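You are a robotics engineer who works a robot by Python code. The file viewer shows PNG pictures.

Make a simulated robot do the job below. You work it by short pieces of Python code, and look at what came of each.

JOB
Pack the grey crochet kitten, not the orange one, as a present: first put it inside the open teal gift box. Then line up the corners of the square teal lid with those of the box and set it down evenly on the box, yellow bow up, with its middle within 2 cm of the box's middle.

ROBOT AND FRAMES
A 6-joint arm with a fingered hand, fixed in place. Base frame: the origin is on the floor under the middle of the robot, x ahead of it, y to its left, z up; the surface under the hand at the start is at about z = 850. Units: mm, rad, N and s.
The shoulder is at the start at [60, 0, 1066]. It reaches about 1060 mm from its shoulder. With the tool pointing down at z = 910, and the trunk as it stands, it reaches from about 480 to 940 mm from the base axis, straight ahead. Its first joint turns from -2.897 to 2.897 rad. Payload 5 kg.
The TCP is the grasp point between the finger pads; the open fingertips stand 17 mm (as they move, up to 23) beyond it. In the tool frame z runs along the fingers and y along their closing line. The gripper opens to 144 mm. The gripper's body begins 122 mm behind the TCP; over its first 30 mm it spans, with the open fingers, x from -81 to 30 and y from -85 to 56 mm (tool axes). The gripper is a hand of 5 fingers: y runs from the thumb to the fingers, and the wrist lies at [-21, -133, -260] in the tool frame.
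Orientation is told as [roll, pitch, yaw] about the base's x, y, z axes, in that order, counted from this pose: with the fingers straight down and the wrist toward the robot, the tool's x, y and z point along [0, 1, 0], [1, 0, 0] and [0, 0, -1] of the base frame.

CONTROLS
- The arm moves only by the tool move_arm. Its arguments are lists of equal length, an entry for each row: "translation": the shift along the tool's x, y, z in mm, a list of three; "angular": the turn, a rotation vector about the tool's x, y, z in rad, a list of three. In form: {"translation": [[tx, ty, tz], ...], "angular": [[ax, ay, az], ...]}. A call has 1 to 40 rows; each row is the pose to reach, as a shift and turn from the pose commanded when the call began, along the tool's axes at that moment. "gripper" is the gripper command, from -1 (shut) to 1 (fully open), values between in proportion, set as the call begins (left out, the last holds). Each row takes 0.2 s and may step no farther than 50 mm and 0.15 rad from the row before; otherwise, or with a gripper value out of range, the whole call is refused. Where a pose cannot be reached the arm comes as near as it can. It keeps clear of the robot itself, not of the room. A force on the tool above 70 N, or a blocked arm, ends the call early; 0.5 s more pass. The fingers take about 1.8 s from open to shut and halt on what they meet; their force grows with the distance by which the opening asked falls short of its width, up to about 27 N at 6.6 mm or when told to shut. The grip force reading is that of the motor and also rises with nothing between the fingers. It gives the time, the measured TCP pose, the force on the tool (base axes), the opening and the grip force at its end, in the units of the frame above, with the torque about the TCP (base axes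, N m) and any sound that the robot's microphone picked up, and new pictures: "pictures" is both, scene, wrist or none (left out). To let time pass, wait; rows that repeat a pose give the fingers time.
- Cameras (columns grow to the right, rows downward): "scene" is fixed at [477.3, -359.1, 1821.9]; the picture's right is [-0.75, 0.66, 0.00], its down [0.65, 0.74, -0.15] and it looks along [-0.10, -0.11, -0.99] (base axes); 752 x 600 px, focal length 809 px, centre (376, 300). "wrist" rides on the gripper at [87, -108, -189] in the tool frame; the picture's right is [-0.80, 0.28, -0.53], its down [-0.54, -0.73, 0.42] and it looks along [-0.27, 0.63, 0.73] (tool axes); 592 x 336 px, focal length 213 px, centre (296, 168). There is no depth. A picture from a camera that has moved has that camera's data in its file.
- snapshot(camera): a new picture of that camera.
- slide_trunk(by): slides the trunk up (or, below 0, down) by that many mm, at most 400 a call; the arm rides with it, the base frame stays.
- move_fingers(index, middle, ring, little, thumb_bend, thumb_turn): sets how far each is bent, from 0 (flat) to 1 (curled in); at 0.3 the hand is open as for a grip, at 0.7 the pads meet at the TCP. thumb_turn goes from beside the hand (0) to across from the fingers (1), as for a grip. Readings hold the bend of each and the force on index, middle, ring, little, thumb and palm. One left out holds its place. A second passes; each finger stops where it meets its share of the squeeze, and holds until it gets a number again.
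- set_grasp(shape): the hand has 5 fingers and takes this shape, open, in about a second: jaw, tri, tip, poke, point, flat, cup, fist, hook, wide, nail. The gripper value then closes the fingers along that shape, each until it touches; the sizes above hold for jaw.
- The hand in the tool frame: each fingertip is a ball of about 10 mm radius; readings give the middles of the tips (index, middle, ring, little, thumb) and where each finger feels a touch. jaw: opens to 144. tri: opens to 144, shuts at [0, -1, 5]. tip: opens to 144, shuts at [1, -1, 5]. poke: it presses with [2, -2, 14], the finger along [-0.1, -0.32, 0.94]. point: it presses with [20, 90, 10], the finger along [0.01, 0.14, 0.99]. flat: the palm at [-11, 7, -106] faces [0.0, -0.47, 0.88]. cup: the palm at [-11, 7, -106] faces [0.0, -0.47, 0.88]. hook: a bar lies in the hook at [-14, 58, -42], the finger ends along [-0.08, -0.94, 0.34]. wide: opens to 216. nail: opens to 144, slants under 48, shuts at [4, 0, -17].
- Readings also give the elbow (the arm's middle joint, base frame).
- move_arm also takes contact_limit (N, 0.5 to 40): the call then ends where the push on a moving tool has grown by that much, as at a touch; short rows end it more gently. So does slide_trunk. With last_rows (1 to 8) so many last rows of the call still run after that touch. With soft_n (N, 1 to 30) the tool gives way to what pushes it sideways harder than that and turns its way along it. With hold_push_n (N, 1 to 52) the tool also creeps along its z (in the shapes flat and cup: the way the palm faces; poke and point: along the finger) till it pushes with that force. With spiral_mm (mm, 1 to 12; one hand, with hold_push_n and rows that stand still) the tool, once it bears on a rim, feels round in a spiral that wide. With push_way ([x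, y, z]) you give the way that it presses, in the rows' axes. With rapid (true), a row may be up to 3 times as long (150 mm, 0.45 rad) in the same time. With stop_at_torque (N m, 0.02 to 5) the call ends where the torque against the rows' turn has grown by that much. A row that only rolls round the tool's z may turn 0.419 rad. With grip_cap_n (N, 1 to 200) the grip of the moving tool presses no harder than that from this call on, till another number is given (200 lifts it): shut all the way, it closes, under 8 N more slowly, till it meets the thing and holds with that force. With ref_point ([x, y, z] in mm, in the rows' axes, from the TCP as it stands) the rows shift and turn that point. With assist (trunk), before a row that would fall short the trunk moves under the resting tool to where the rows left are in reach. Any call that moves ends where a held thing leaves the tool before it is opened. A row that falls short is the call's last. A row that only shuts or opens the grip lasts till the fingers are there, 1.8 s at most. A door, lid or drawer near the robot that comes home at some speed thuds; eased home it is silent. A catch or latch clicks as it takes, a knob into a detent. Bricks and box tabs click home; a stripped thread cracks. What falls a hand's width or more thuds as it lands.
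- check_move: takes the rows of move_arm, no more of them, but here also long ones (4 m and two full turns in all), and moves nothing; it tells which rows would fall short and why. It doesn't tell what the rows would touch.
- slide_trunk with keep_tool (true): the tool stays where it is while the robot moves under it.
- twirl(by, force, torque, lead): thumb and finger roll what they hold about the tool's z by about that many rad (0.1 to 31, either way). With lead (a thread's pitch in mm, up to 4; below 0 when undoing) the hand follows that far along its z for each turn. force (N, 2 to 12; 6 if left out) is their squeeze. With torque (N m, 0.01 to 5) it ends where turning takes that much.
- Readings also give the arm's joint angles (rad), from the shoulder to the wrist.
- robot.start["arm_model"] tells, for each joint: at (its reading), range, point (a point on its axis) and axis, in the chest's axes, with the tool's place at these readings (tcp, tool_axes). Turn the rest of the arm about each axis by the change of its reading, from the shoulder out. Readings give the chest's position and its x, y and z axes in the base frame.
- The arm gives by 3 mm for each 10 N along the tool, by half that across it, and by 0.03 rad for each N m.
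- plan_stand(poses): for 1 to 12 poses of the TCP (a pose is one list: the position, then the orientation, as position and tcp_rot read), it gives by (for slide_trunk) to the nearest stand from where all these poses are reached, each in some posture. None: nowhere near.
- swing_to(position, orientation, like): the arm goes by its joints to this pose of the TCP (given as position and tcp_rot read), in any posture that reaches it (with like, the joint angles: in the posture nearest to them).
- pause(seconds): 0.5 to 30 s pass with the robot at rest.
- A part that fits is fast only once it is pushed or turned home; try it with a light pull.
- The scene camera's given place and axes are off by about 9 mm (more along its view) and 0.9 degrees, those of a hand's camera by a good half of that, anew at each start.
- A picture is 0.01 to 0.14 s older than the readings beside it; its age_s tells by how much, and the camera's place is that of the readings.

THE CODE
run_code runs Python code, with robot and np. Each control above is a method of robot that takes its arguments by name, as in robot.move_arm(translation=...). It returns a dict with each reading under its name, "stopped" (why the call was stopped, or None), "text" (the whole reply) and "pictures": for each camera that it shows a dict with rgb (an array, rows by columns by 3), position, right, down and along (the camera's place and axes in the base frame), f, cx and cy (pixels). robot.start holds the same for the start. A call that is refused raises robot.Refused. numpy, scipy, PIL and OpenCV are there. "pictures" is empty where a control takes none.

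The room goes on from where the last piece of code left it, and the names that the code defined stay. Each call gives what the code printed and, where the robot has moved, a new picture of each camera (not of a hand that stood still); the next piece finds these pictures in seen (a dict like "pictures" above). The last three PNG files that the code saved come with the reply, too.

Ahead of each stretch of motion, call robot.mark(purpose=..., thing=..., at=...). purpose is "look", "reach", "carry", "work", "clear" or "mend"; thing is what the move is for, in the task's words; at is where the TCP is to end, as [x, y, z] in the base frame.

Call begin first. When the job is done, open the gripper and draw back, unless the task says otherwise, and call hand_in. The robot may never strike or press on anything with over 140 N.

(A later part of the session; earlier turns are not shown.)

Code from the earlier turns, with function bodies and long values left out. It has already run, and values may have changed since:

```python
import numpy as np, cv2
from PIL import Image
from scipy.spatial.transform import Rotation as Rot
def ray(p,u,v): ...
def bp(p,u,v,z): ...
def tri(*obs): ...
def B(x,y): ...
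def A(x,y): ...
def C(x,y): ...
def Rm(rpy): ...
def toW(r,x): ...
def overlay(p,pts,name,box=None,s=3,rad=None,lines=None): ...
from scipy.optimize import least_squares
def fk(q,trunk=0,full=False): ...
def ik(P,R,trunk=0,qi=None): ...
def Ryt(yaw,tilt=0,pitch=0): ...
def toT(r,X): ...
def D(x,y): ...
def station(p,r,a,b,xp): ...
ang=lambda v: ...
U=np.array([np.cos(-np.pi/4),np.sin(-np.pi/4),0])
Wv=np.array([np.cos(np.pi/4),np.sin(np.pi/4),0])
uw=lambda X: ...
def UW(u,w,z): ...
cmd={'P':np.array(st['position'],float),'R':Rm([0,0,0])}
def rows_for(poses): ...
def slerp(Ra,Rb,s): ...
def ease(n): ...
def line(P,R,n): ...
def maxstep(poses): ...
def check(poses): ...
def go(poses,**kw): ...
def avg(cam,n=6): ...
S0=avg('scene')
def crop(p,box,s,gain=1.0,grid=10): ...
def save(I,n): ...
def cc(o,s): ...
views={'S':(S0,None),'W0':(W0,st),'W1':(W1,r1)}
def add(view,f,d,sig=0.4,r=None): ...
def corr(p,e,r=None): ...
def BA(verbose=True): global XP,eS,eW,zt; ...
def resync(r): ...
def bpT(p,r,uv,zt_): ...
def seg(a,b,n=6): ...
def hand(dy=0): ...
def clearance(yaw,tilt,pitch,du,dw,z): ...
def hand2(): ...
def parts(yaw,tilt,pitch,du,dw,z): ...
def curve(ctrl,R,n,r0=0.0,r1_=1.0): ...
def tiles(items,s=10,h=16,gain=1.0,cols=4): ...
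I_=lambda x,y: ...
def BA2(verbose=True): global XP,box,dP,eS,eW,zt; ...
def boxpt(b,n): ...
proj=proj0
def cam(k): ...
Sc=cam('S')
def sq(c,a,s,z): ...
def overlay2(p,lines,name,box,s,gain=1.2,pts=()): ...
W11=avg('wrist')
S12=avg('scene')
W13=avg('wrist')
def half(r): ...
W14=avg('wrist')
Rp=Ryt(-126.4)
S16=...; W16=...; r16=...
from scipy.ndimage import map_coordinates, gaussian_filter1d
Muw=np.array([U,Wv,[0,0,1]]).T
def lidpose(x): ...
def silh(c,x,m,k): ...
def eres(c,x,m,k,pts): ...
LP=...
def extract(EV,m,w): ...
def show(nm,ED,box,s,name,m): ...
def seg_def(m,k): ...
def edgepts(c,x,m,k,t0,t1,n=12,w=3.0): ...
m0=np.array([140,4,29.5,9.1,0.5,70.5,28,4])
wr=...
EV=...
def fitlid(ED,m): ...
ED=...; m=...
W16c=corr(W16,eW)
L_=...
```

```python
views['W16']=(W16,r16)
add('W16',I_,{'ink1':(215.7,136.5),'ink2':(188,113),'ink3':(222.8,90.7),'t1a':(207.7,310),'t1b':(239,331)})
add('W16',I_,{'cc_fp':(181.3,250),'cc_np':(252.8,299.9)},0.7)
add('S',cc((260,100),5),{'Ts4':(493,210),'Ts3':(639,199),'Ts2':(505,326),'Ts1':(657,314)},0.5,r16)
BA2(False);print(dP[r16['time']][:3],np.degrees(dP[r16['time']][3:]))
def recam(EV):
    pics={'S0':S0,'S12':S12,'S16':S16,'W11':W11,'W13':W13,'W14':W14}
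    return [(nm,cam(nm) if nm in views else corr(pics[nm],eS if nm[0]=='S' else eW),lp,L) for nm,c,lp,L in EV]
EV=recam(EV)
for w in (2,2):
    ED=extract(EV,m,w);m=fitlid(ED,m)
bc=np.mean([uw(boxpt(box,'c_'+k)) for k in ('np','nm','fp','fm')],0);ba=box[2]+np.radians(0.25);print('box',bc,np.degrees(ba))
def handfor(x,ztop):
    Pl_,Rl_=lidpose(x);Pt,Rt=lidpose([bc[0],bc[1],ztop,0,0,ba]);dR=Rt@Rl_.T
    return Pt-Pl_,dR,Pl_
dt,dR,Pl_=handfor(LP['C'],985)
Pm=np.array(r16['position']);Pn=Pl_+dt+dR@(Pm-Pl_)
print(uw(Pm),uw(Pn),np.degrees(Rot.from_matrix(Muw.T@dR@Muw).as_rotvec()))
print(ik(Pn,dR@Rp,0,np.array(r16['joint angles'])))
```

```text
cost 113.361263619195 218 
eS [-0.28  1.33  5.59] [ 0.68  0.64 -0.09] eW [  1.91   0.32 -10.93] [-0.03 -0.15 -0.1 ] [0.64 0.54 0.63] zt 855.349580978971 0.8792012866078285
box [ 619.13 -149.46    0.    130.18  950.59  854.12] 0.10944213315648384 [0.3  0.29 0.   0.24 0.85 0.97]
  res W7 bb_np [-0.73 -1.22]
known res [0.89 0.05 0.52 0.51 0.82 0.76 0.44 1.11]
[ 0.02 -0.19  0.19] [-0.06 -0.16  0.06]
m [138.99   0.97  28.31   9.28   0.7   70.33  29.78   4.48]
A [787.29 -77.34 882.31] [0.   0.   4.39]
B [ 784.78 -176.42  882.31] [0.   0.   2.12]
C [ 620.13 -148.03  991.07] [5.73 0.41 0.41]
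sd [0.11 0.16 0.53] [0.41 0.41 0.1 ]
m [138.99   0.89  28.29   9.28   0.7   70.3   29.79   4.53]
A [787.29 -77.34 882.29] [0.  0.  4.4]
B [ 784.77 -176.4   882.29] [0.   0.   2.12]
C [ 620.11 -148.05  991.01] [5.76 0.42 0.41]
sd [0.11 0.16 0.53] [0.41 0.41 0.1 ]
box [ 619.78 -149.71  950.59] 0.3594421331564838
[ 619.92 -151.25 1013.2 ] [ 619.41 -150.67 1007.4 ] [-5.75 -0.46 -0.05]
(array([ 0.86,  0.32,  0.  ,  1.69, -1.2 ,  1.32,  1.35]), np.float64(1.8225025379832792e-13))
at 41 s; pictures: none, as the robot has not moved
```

```python
Rq=dR@cmd['R']
r17=go(line(cmd['P']+(Pn-Pm),Rq,4))
W17=avg('wrist');S17=avg('scene')
def refit(Wp,Sp,r,x0,sE=[('far',.03,.8),('mw',.88,.99)],ws=(3,2,1.5)):
    c=corr(Wp,eW);s_=corr(Sp,eS);x=np.array(x0,float)
    for w in ws:
        LP['D']=x
        ED=extract([('W',c,'D',wr+[('pwb',.01,.12)]),('S',s_,'D',sE)],m,w)
        s=least_squares(lambda x:np.concatenate([eres(c_,x,m,k,p) for nm,c_,lp,k,p in ED])/0.4,x,loss='soft_l1',x_scale='jac');x=s.x
    LP['D']=x;print('lid',x[:3],np.degrees(x[3:]),'bottom centre - box',uw(lidpose(x)[0]+lidpose(x)[1]@[0,0,-m[2]])-bc)
    for nm,c_,lp,k,p in ED: e=eres(c_,x,m,k,p);print(nm,k,round(e.mean(),2),round(e.std(),2),end=' | ')
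    return x,ED
x17,ED=refit(W17,S17,r17,[bc[0],bc[1],985,0,0,ba])
show('W',ED,(175,140,335,320),6,'a.png',m);show('S',ED,(270,135,350,300),6,'b.png',m)
```

```text
time: 42.5
position: [330.2, -545.1, 1006.5]
tcp_rot: [-0.006, -0.1, -2.201]
force: [0.6, 0.3, 0.1]
wrist_torque: [-0.01, 0.0, -0.01]
opening: 11.0
grasp_force: 14.7
shape: tri
bend: [0.68, 0.68, 1.0, 1.0, 0.65, 1.0]
finger forces: [5.8, 7.3, 0.0, 0.0, 13.1, 0.1]
fingertips: [[12.2, 12.4, 5.9], [-12.6, 13.6, 6.0], [-36.6, -6.1, -93.1], [-52.1, -6.7, -100.3], [-0.3, -19.5, 3.4]]
touch: [[12.7, 5.9, 7.4], [-13.1, 6.3, 7.0], -, -, [-0.7, -11.1, 4.4]]
joint angles: [0.86, 0.311, 0.0, 1.695, -1.197, 1.307, 1.351]
elbow: [155.1, -110.2, 1390.2]
joints allow a turn about the tool's z of: [1.396, -0.873]
trunk travel left (down, up): [-475.0, 115.0]
chest position: [0.5, -0.1, 1065.2]
chest axes: [[1.0, 0.0, -0.0005], [0.0, 1.0, 0.0008], [0.0005, -0.0008, 1.0]]
uw [ 618.93 -151.96 1006.5 ] err [-0.14  1.5   0.3 ] [-0.02 -0.07  0.33]
lid [ 619.75 -148.37  983.74] [ 0.05 -0.38  0.27] bottom centre - box [0.16 1.37 4.86]
W far 0.06 0.14 | W mw -0.1 0.08 | W near -0.21 0.08 | W rf -0.07 0.08 | W rn -0.02 0.04 | W vf -0.05 0.05 | W vn 0.23 0.07 | W rb -0.3 0.0 | W cnp -0.25 0.12 | W pwb -0.44 0.74 | S far -0.03 0.16 | S mw 1.36 0.22 |
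at 43 s; pictures: scene, wrist, a.png, b.png
```

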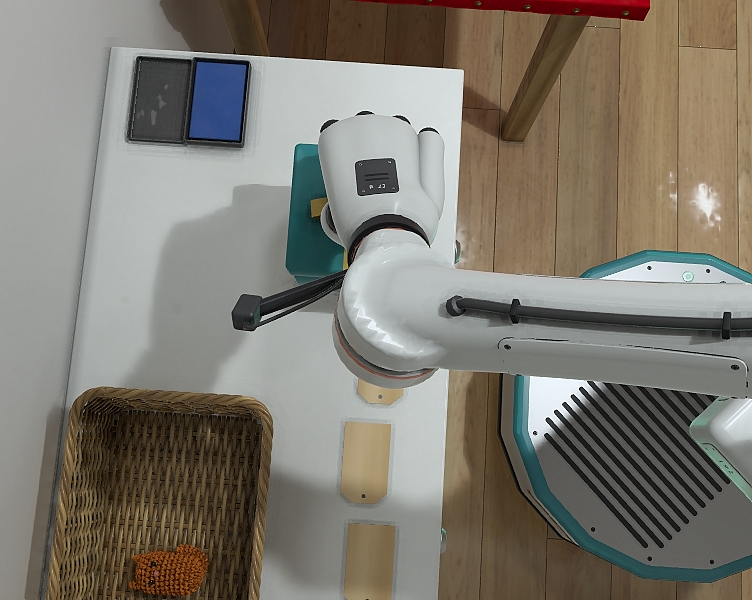

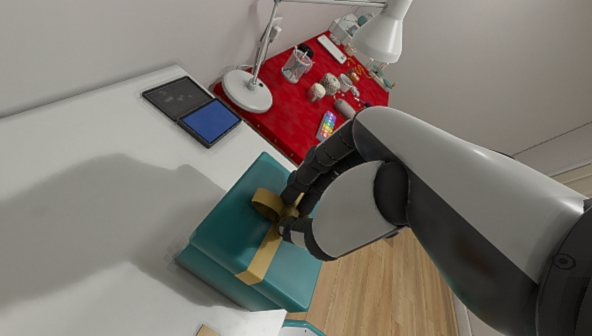

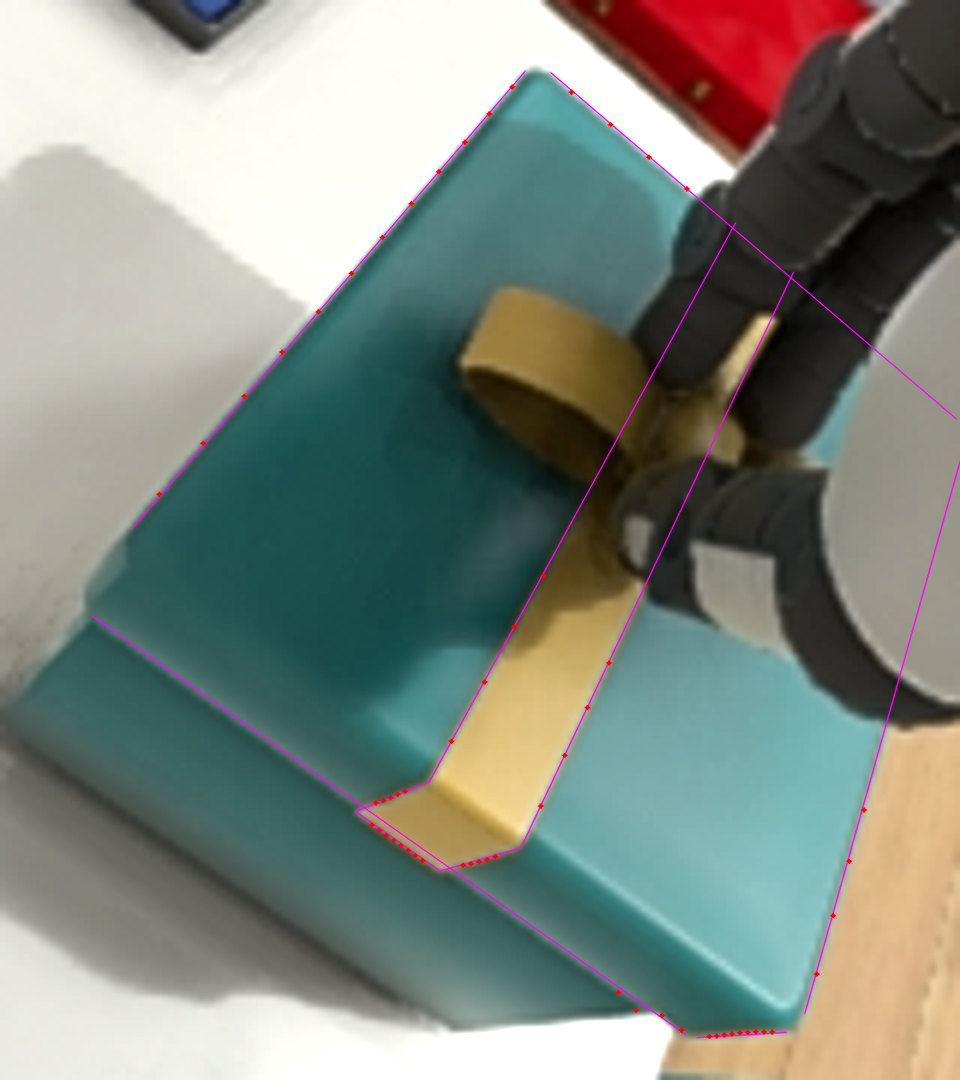

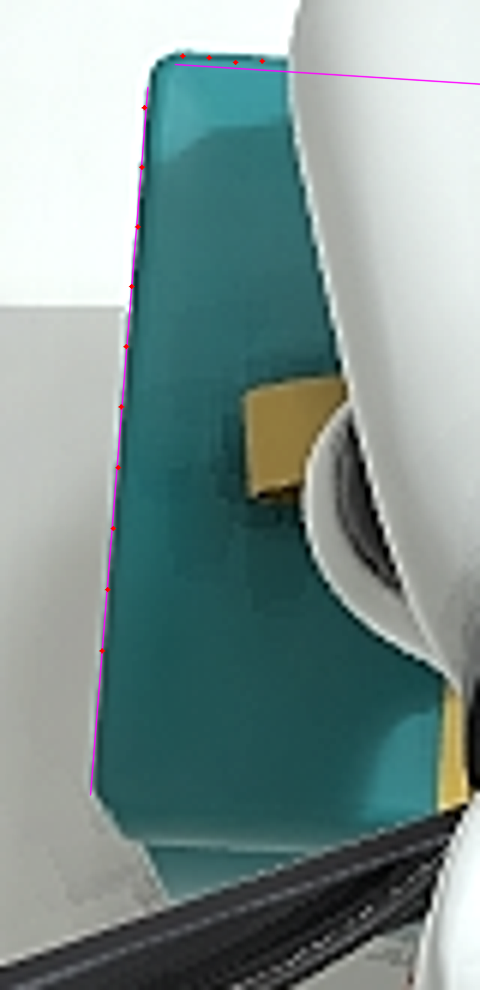

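```python
W17c=corr(W17,eW)
L_=[(W17,proj(W17c,XP[n]),n) for n in ('ink1','ink2','ink3','t1a')]+[(W17,proj(W17c,boxpt(box,n)),n) for n in ('cc_fp','cc_np')]+[(S17,(376,165),'S'),(S17,(378,189),'S')]
save(tiles(L_,gain=1.2),'a.png');print([(l,np.round(uv,1)) for _,uv,l in L_])
Sc=cam('S');S17c=corr(S17,eS)
B4=[boxpt(box,'c_'+k) for k in ('np','nm','fm','fp','np')]
def lidsq(x,z): 
    P,R=lidpose(x);return [P+R@np.array([a*m[0]/2,b*m[0]/2,z]) for a,b in ((-1,-1),(1,-1),(1,1),(-1,1),(-1,-1))]
overlay2(S17c,[lidsq(x17,0),lidsq(x17,-m[2]),B4,[boxpt(box,'c_fp'),boxpt(box,'cc_fp')]],'b.png',(275,235,360,295),12,1.6)
save(crop(S17,(275,235,360,295),12,1.6),'c.png')
```

```text
[('ink1', array([210.7, 142.4])), ('ink2', array([182.4, 119.1])), ('ink3', array([216.8,  99.1])), ('t1a', array([204.7, 323.1])), ('cc_fp', array([175.6, 258.7])), ('cc_np', array([252.6, 310.7])), ('S', array([376, 165])), ('S', array([378, 189]))]
at 43 s; pictures: a.png, b.png, c.png
```

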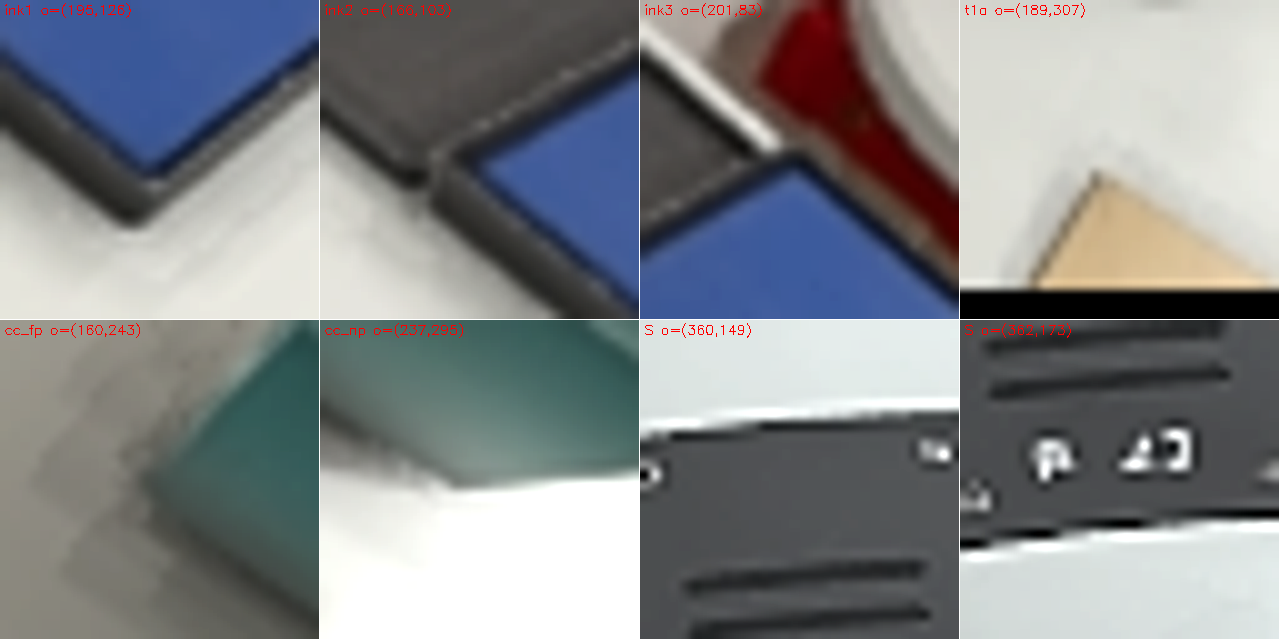

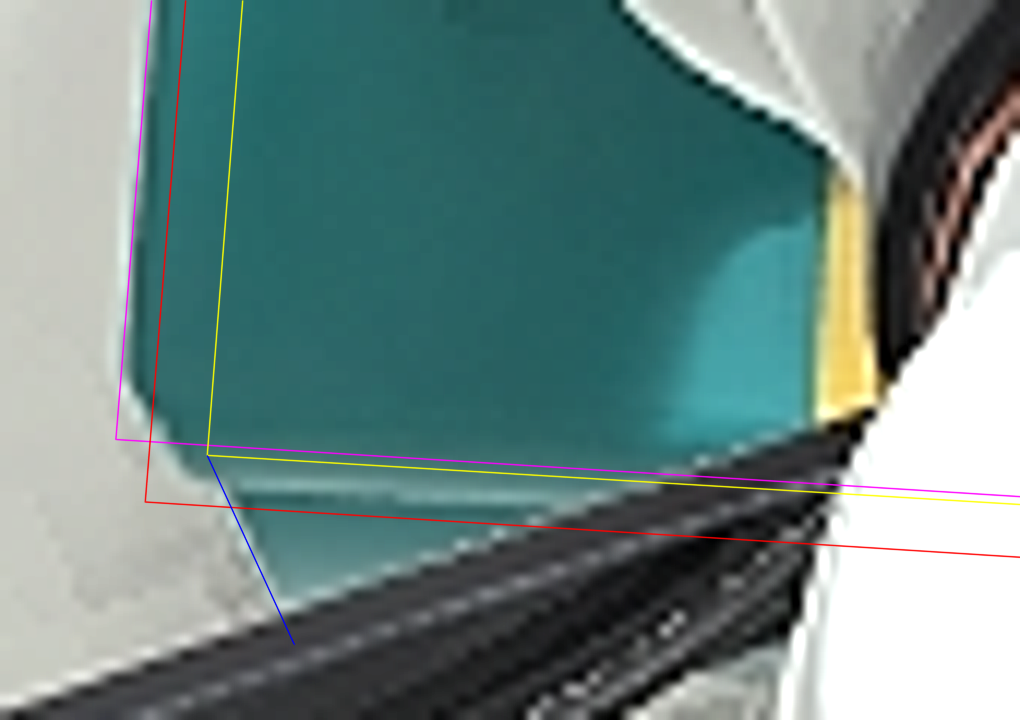

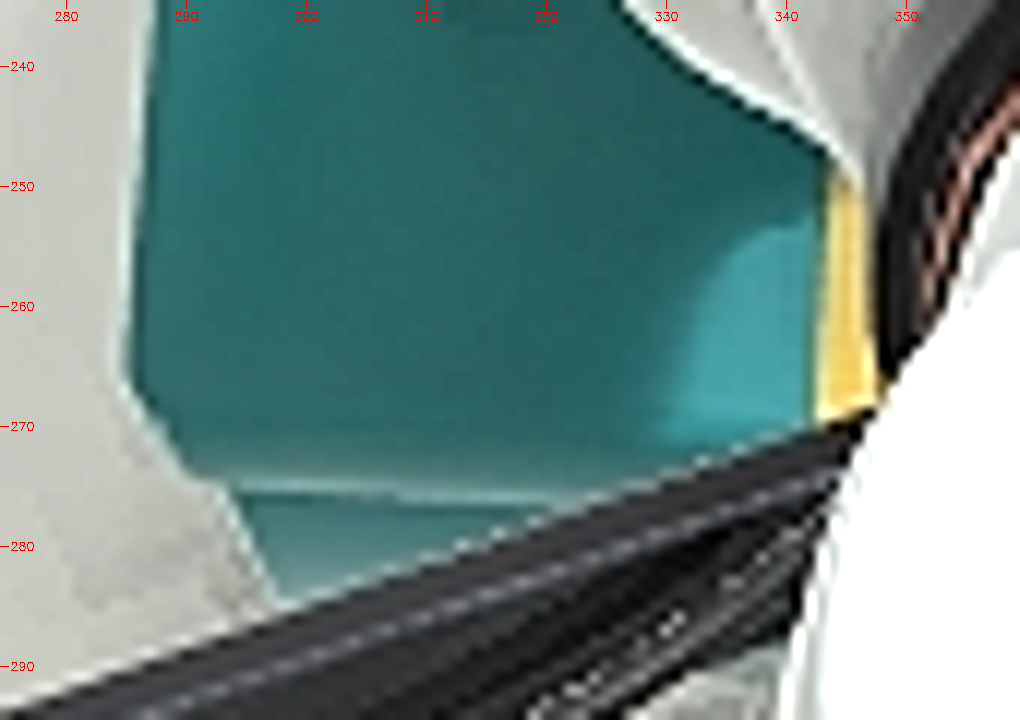

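```python
P0=cmd['P'].copy()
robot.mark(purpose='carry',thing='square teal lid',at=(np.array(r17['position'])+[0,0,-31]).round().tolist())
poses=[(P0+[0,0,-d],Rq) for d in (3,6,9,13,17,21,25,28,30,32,34)]
r18=go(poses,contact_limit=3)
W18=avg('wrist');S18=avg('scene')
dz=r18['position'][2]-r17['position'][2]
x18,ED=refit(W18,S18,r18,[bc[0],bc[1],984+dz,0,0,ba])
show('W',ED,(160,140,335,330),6,'a.png',m);save(crop(S18,(275,135,365,305),6,1.4),'b.png')
```

```text
time: 45.5
position: [331.3, -546.4, 975.4]
tcp_rot: [-0.008, -0.097, -2.204]
force: [-0.2, 0.5, 0.6]
wrist_torque: [0.0, 0.01, -0.01]
opening: 10.9
grasp_force: 15.2
shape: tri
bend: [0.68, 0.68, 1.0, 1.0, 0.65, 1.0]
finger forces: [6.2, 7.7, 0.0, 0.0, 13.4, 0.0]
fingertips: [[12.2, 12.4, 5.9], [-12.6, 13.6, 6.0], [-36.6, -6.1, -93.1], [-52.1, -6.7, -100.3], [-0.3, -19.5, 3.4]]
touch: [[13.1, 5.4, 7.2], [-14.3, 6.0, 7.5], -, -, [-0.8, -10.8, 4.8]]
joint angles: [0.86, 0.346, 0.0, 1.728, -1.204, 1.251, 1.428]
elbow: [161.9, -120.4, 1387.0]
joints allow a turn about the tool's z of: [1.745, -0.873]
trunk travel left (down, up): [-475.0, 115.0]
chest position: [0.5, -0.2, 1065.1]
chest axes: [[1.0, 0.0, -0.0005], [0.0, 1.0, 0.0009], [0.0005, -0.0009, 1.0]]
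stopped in row 11: the force on the tool changed by as much as was asked; the commanded pose now lies on the row's line, as far along as the tool got
uw [ 620.63 -152.1   975.4 ] err [0. 0. 0.] [0. 0. 0.]
lid [ 620.21 -149.15  951.4 ] [ 0.31 -0.17  0.3 ] bottom centre - box [  0.51   0.71 -27.47]
W far 0.11 0.14 | W mw -0.08 0.04 | W near -0.05 0.04 | W rf -0.01 0.07 | W rn -0.1 0.0 | W vf 0.0 0.0 | W vn 0.22 0.04 | W rb -0.29 0.03 | W cnp -0.16 0.11 | W pwb 0.1 1.07 | S far -0.07 0.13 | S mw 1.4 0.12 |
at 46 s; pictures: scene, wrist, a.png, b.png
```

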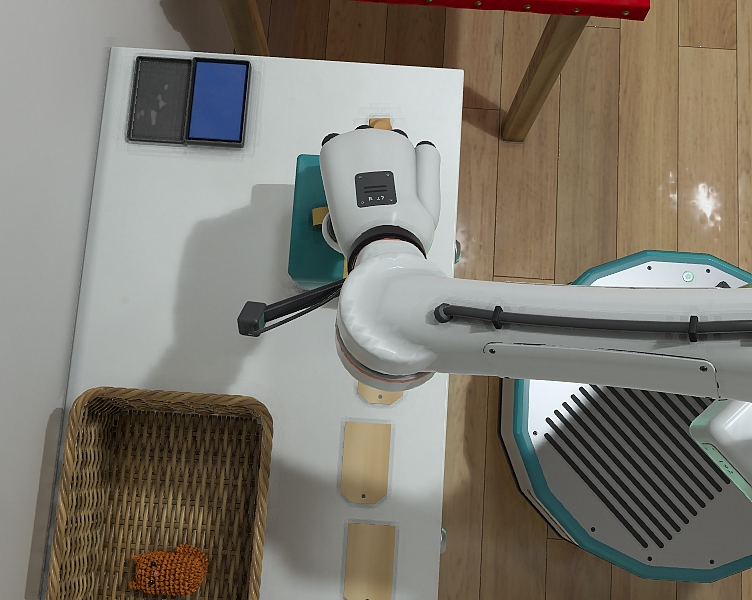

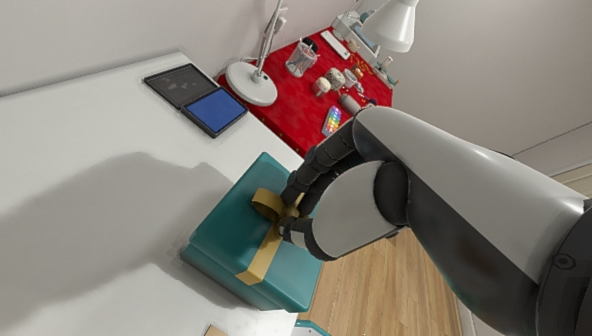

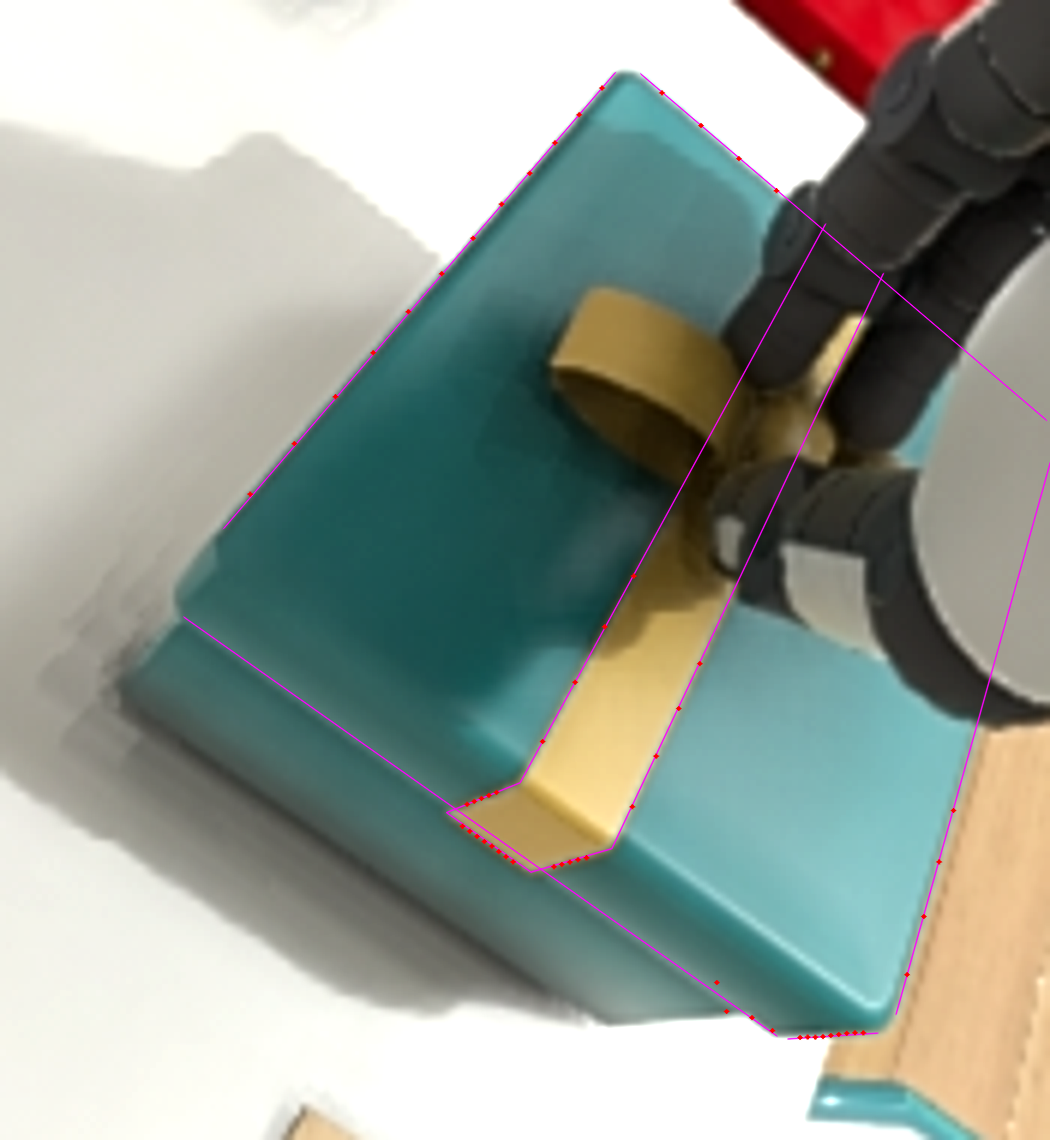

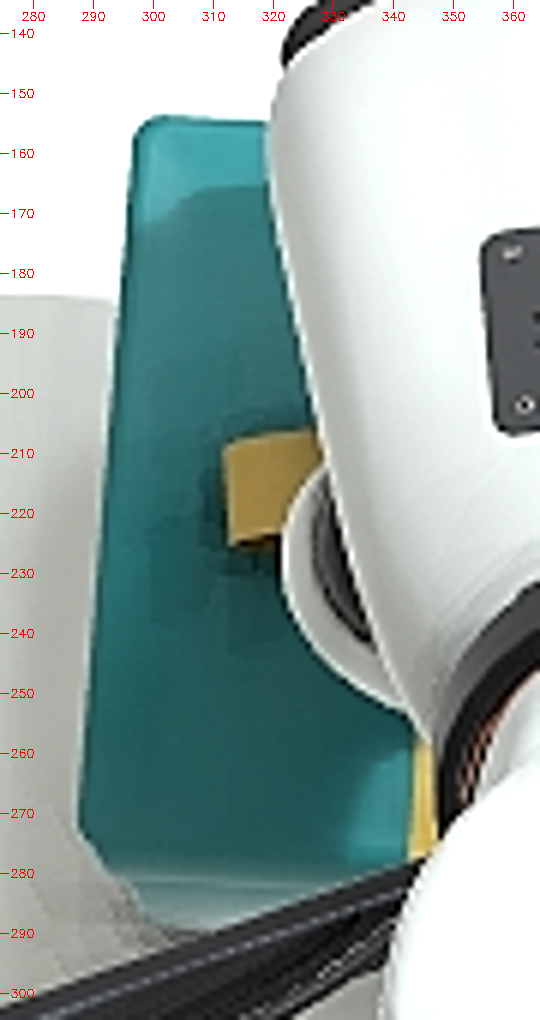

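```python
Pe=UW(625,70,1100)
robot.mark(purpose='clear',thing='square teal lid',at=Pe.round().tolist())
r19=go([(cmd['P'],cmd['R'])],gripper=-0.4)
if r19['opening']>30 and max(r19['finger forces'])<0.8:
    p0=uw(cmd['P'])
    poses=curve([UW(p0[0],p0[1],1030),UW(p0[0],p0[1]+15,1085),UW(623,-20,1100),Pe],Ryt(-126.4),12,0.2,1.0)
    t=check(poses)
    if 'every row is in reach' in t:
        r20=go(poses,gripper=1)
S20=avg('scene');W20=avg('wrist')
save(crop(S20,(260,110,450,320),6,1.1),'a.png');save(crop(W20,(200,60,400,260),5,1.2),'b.png')
```

```text
time: 47.2
position: [330.5, -544.8, 974.0]
tcp_rot: [-0.01, -0.097, -2.204]
force: [0.8, 0.0, 0.7]
mean force: [-0.15, -0.26, 0.16]
wrist_torque: [0.0, 0.02, -0.05]
opening: 43.6
grasp_force: 0.0
shape: tri
bend: [0.58, 0.58, 0.96, 0.97, 0.58, 1.0]
finger forces: [0.1, 0.0, 0.0, 0.0, 0.0, 0.1]
fingertips: [[11.7, 32.2, 6.3], [-13.5, 31.8, 5.3], [-37.1, -9.3, -80.8], [-51.5, -10.7, -89.0], [0.2, -33.3, 3.9]]
joint angles: [0.862, 0.347, 0.0, 1.73, -1.204, 1.25, 1.428]
elbow: [161.9, -120.4, 1387.0]
joints allow a turn about the tool's z of: [1.745, -0.873]
trunk travel left (down, up): [-475.0, 115.0]
chest position: [0.5, -0.2, 1065.2]
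chest axes: [[1.0, 0.0, -0.0005], [0.0, 1.0, 0.0009], [0.0005, -0.0009, 1.0]]
uw [ 618.93 -151.53  974.  ] err [-0.8  1.6 -1.4] [ 0.07  0.09 -0.01]
steps (np.float64(33.85504173030083), 0.013784155636946573)
every row is in reach
fingertips at the last pose, as now bent (base frame): [[482.0, -425.0, 1092.0], [462.0, -410.0, 1093.0], [468.0, -363.0, 1178.0], [456.0, -352.0, 1187.0], [511.0, -365.0, 1094.0]]
time: 50.2
position: [492.0, -390.8, 1098.5]
tcp_rot: [0.0, -0.004, -2.208]
force: [0.2, -0.1, -0.9]
wrist_torque: [0.03, 0.02, 0.02]
opening: 137.6
grasp_force: 0.1
shape: tri
bend: [0.3, 0.3, 0.95, 0.96, 0.34, 0.97]
finger forces: [0.0, 0.0, 0.0, 0.1, 0.0, 0.1]
fingertips: [[11.9, 81.2, 4.9], [-12.8, 82.0, 6.3], [-35.2, -9.7, -78.9], [-52.4, -12.7, -87.6], [0.2, -83.0, 3.2]]
joint angles: [0.501, 0.33, 0.0, 1.407, -1.225, 1.841, 1.199]
elbow: [193.6, -73.9, 1386.6]
joints allow a turn about the tool's z of: [0.698, -3.316]
trunk travel left (down, up): [-475.0, 115.0]
chest position: [0.9, 0.3, 1065.2]
chest axes: [[1.0, 0.0, -0.0009], [0.0, 1.0, 0.0005], [0.0009, -0.0005, 1.0]]
uw [ 624.23   71.56 1098.5 ] err [ 0.56  1.64 -1.5 ] [-0.18  0.14 -0.11]
at 51 s; pictures: scene, wrist, a.png, b.png
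```

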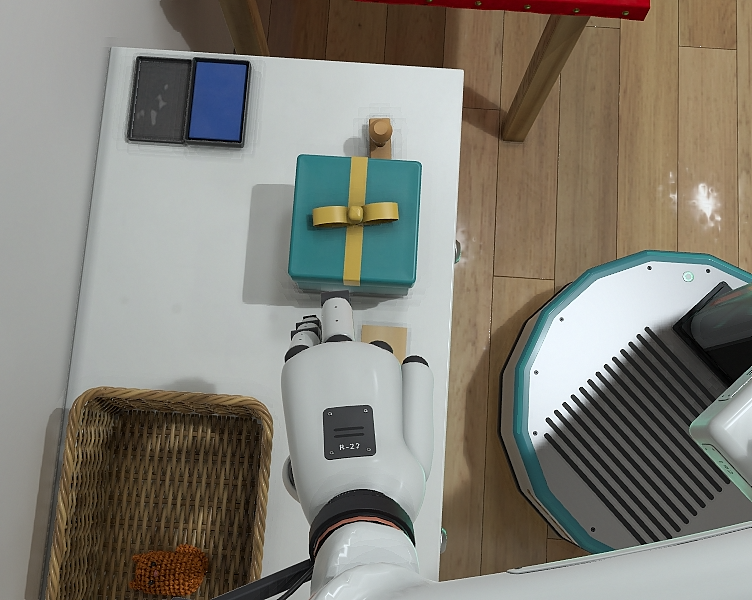

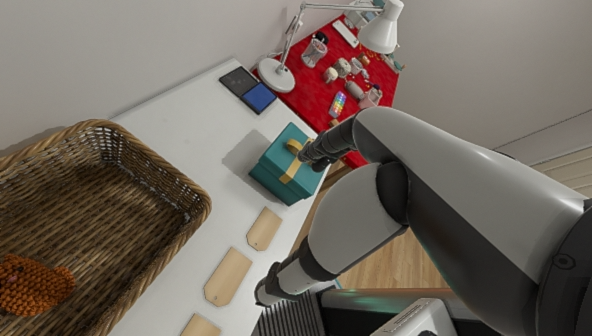

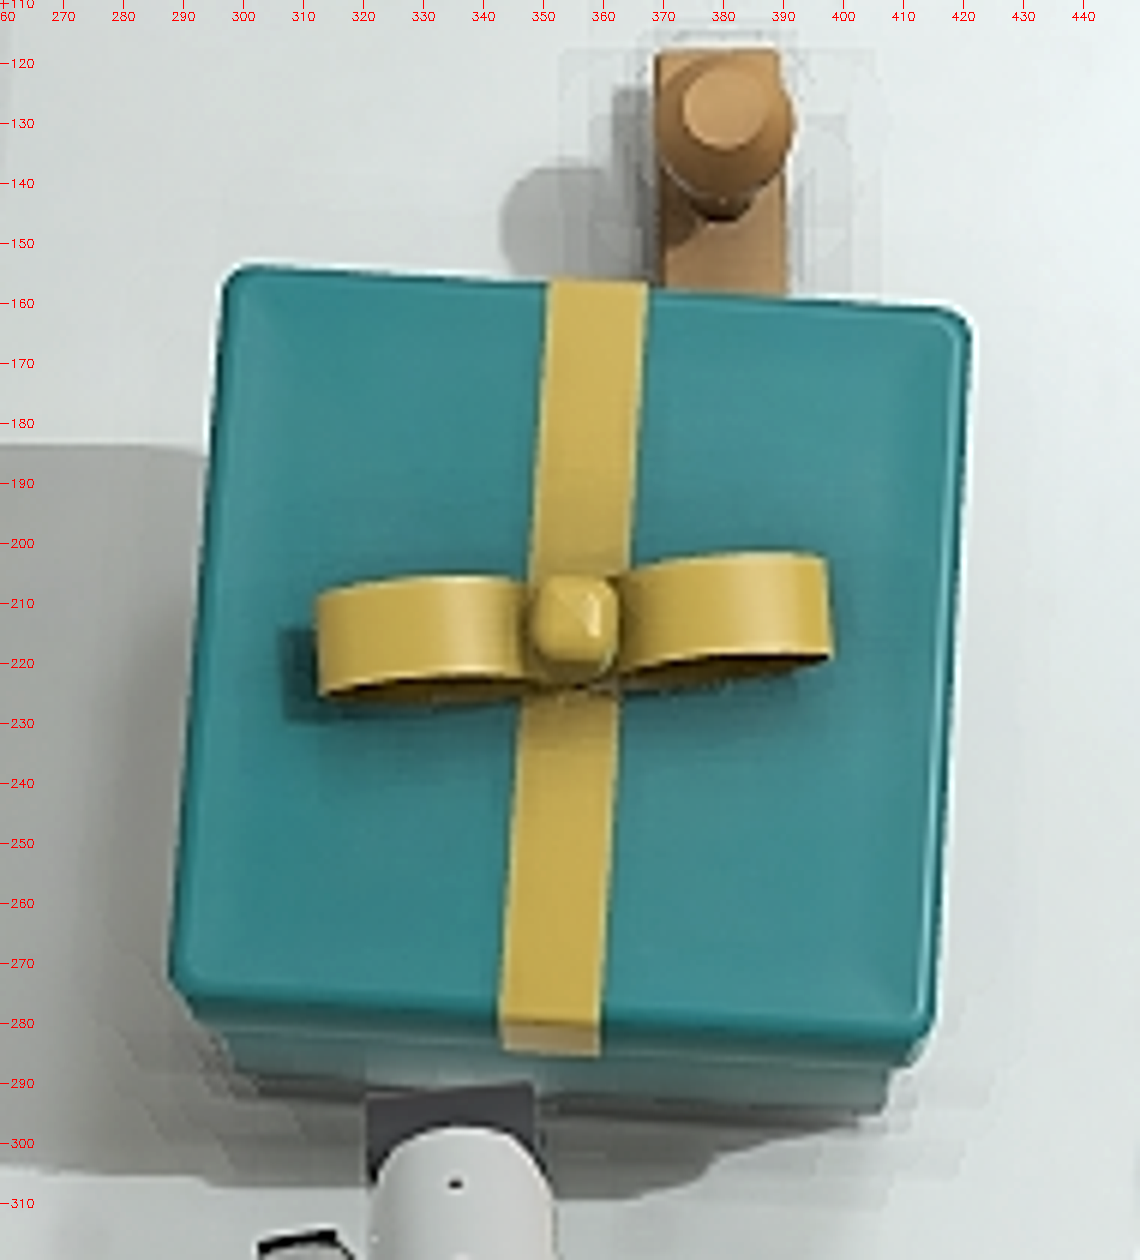

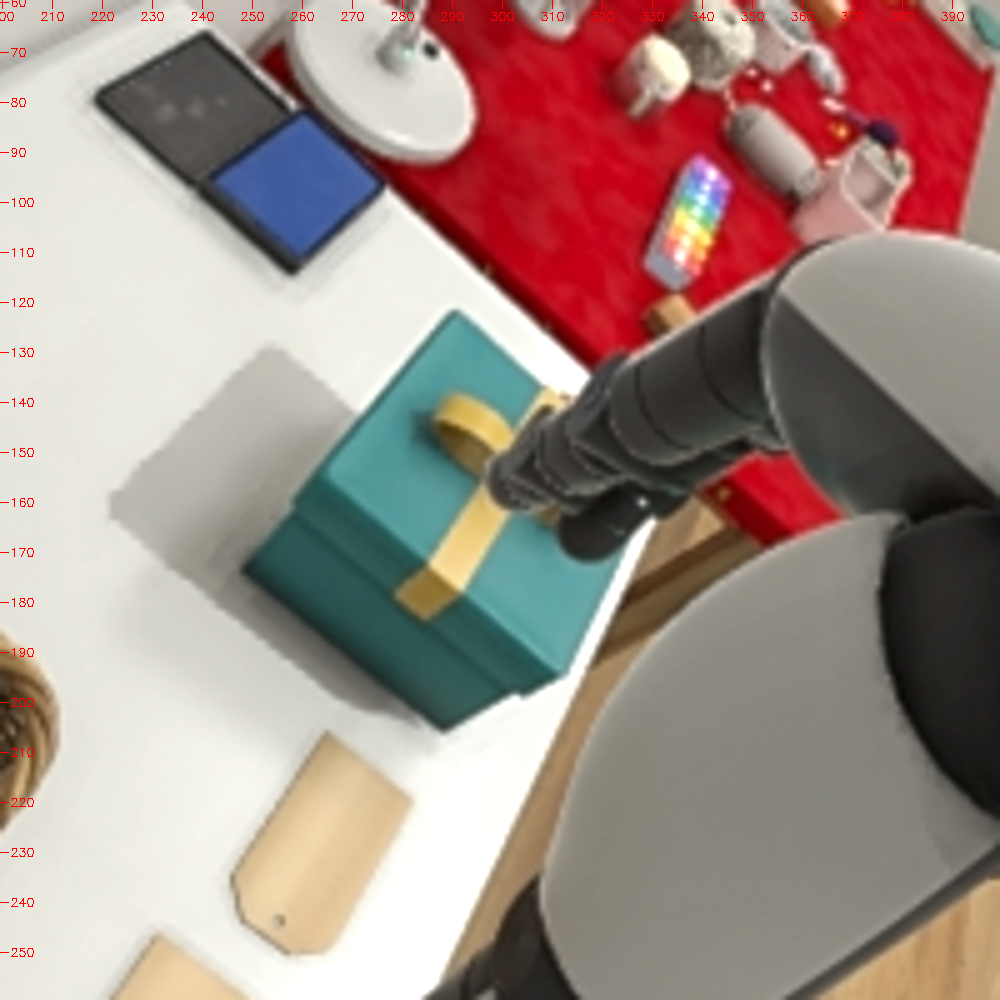

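```python
c=corr(W20,eW);s_=corr(S20,eS);x=np.array([bc[0],bc[1],953,0,0,ba])
for w in (3,2,1.5):
    LP['D']=x
    ED=extract([('W',c,'D',[('far',.05,.95),('mw',.72,.95),('pwb',.05,.35),('pwb',.65,.95),('vf',.3,.7),('vn',.3,.7),('rb',.2,.8),('rf',.72,.95),('rn',.76,.95)]),
                ('S',s_,'D',[('far',.03,.97),('near',.03,.97),('mw',.03,.15),('mw',.62,.97),('rf',.03,.35),('rf',.65,.97),('rn',.03,.35),('rn',.65,.97),('rb',.2,.8),('rm',.2,.8)])],m,w)
    x=least_squares(lambda x:np.concatenate([eres(c_,x,m,k,p) for nm,c_,lp,k,p in ED])/0.4,x,loss='soft_l1',x_scale='jac').x
print('lid - box',x[:3]-bc,'tilt',np.degrees(x[3:5]),'yaw diff',np.degrees(x[5]-ba))
print('box bottom corner now',cc((260,110),6)(884,1113),'before',(407.4,295.3))
```

```text
lid - box [ 0.05 -0.12  3.95] tilt [ 0.71 -0.02] yaw diff -0.17881098343979152
box bottom corner now (407.33333333333337, 295.5) before (407.4, 295.3)
at 51 s; pictures: none, as the robot has not moved
```

Request:
hand_in()

```text
Handed in.
```

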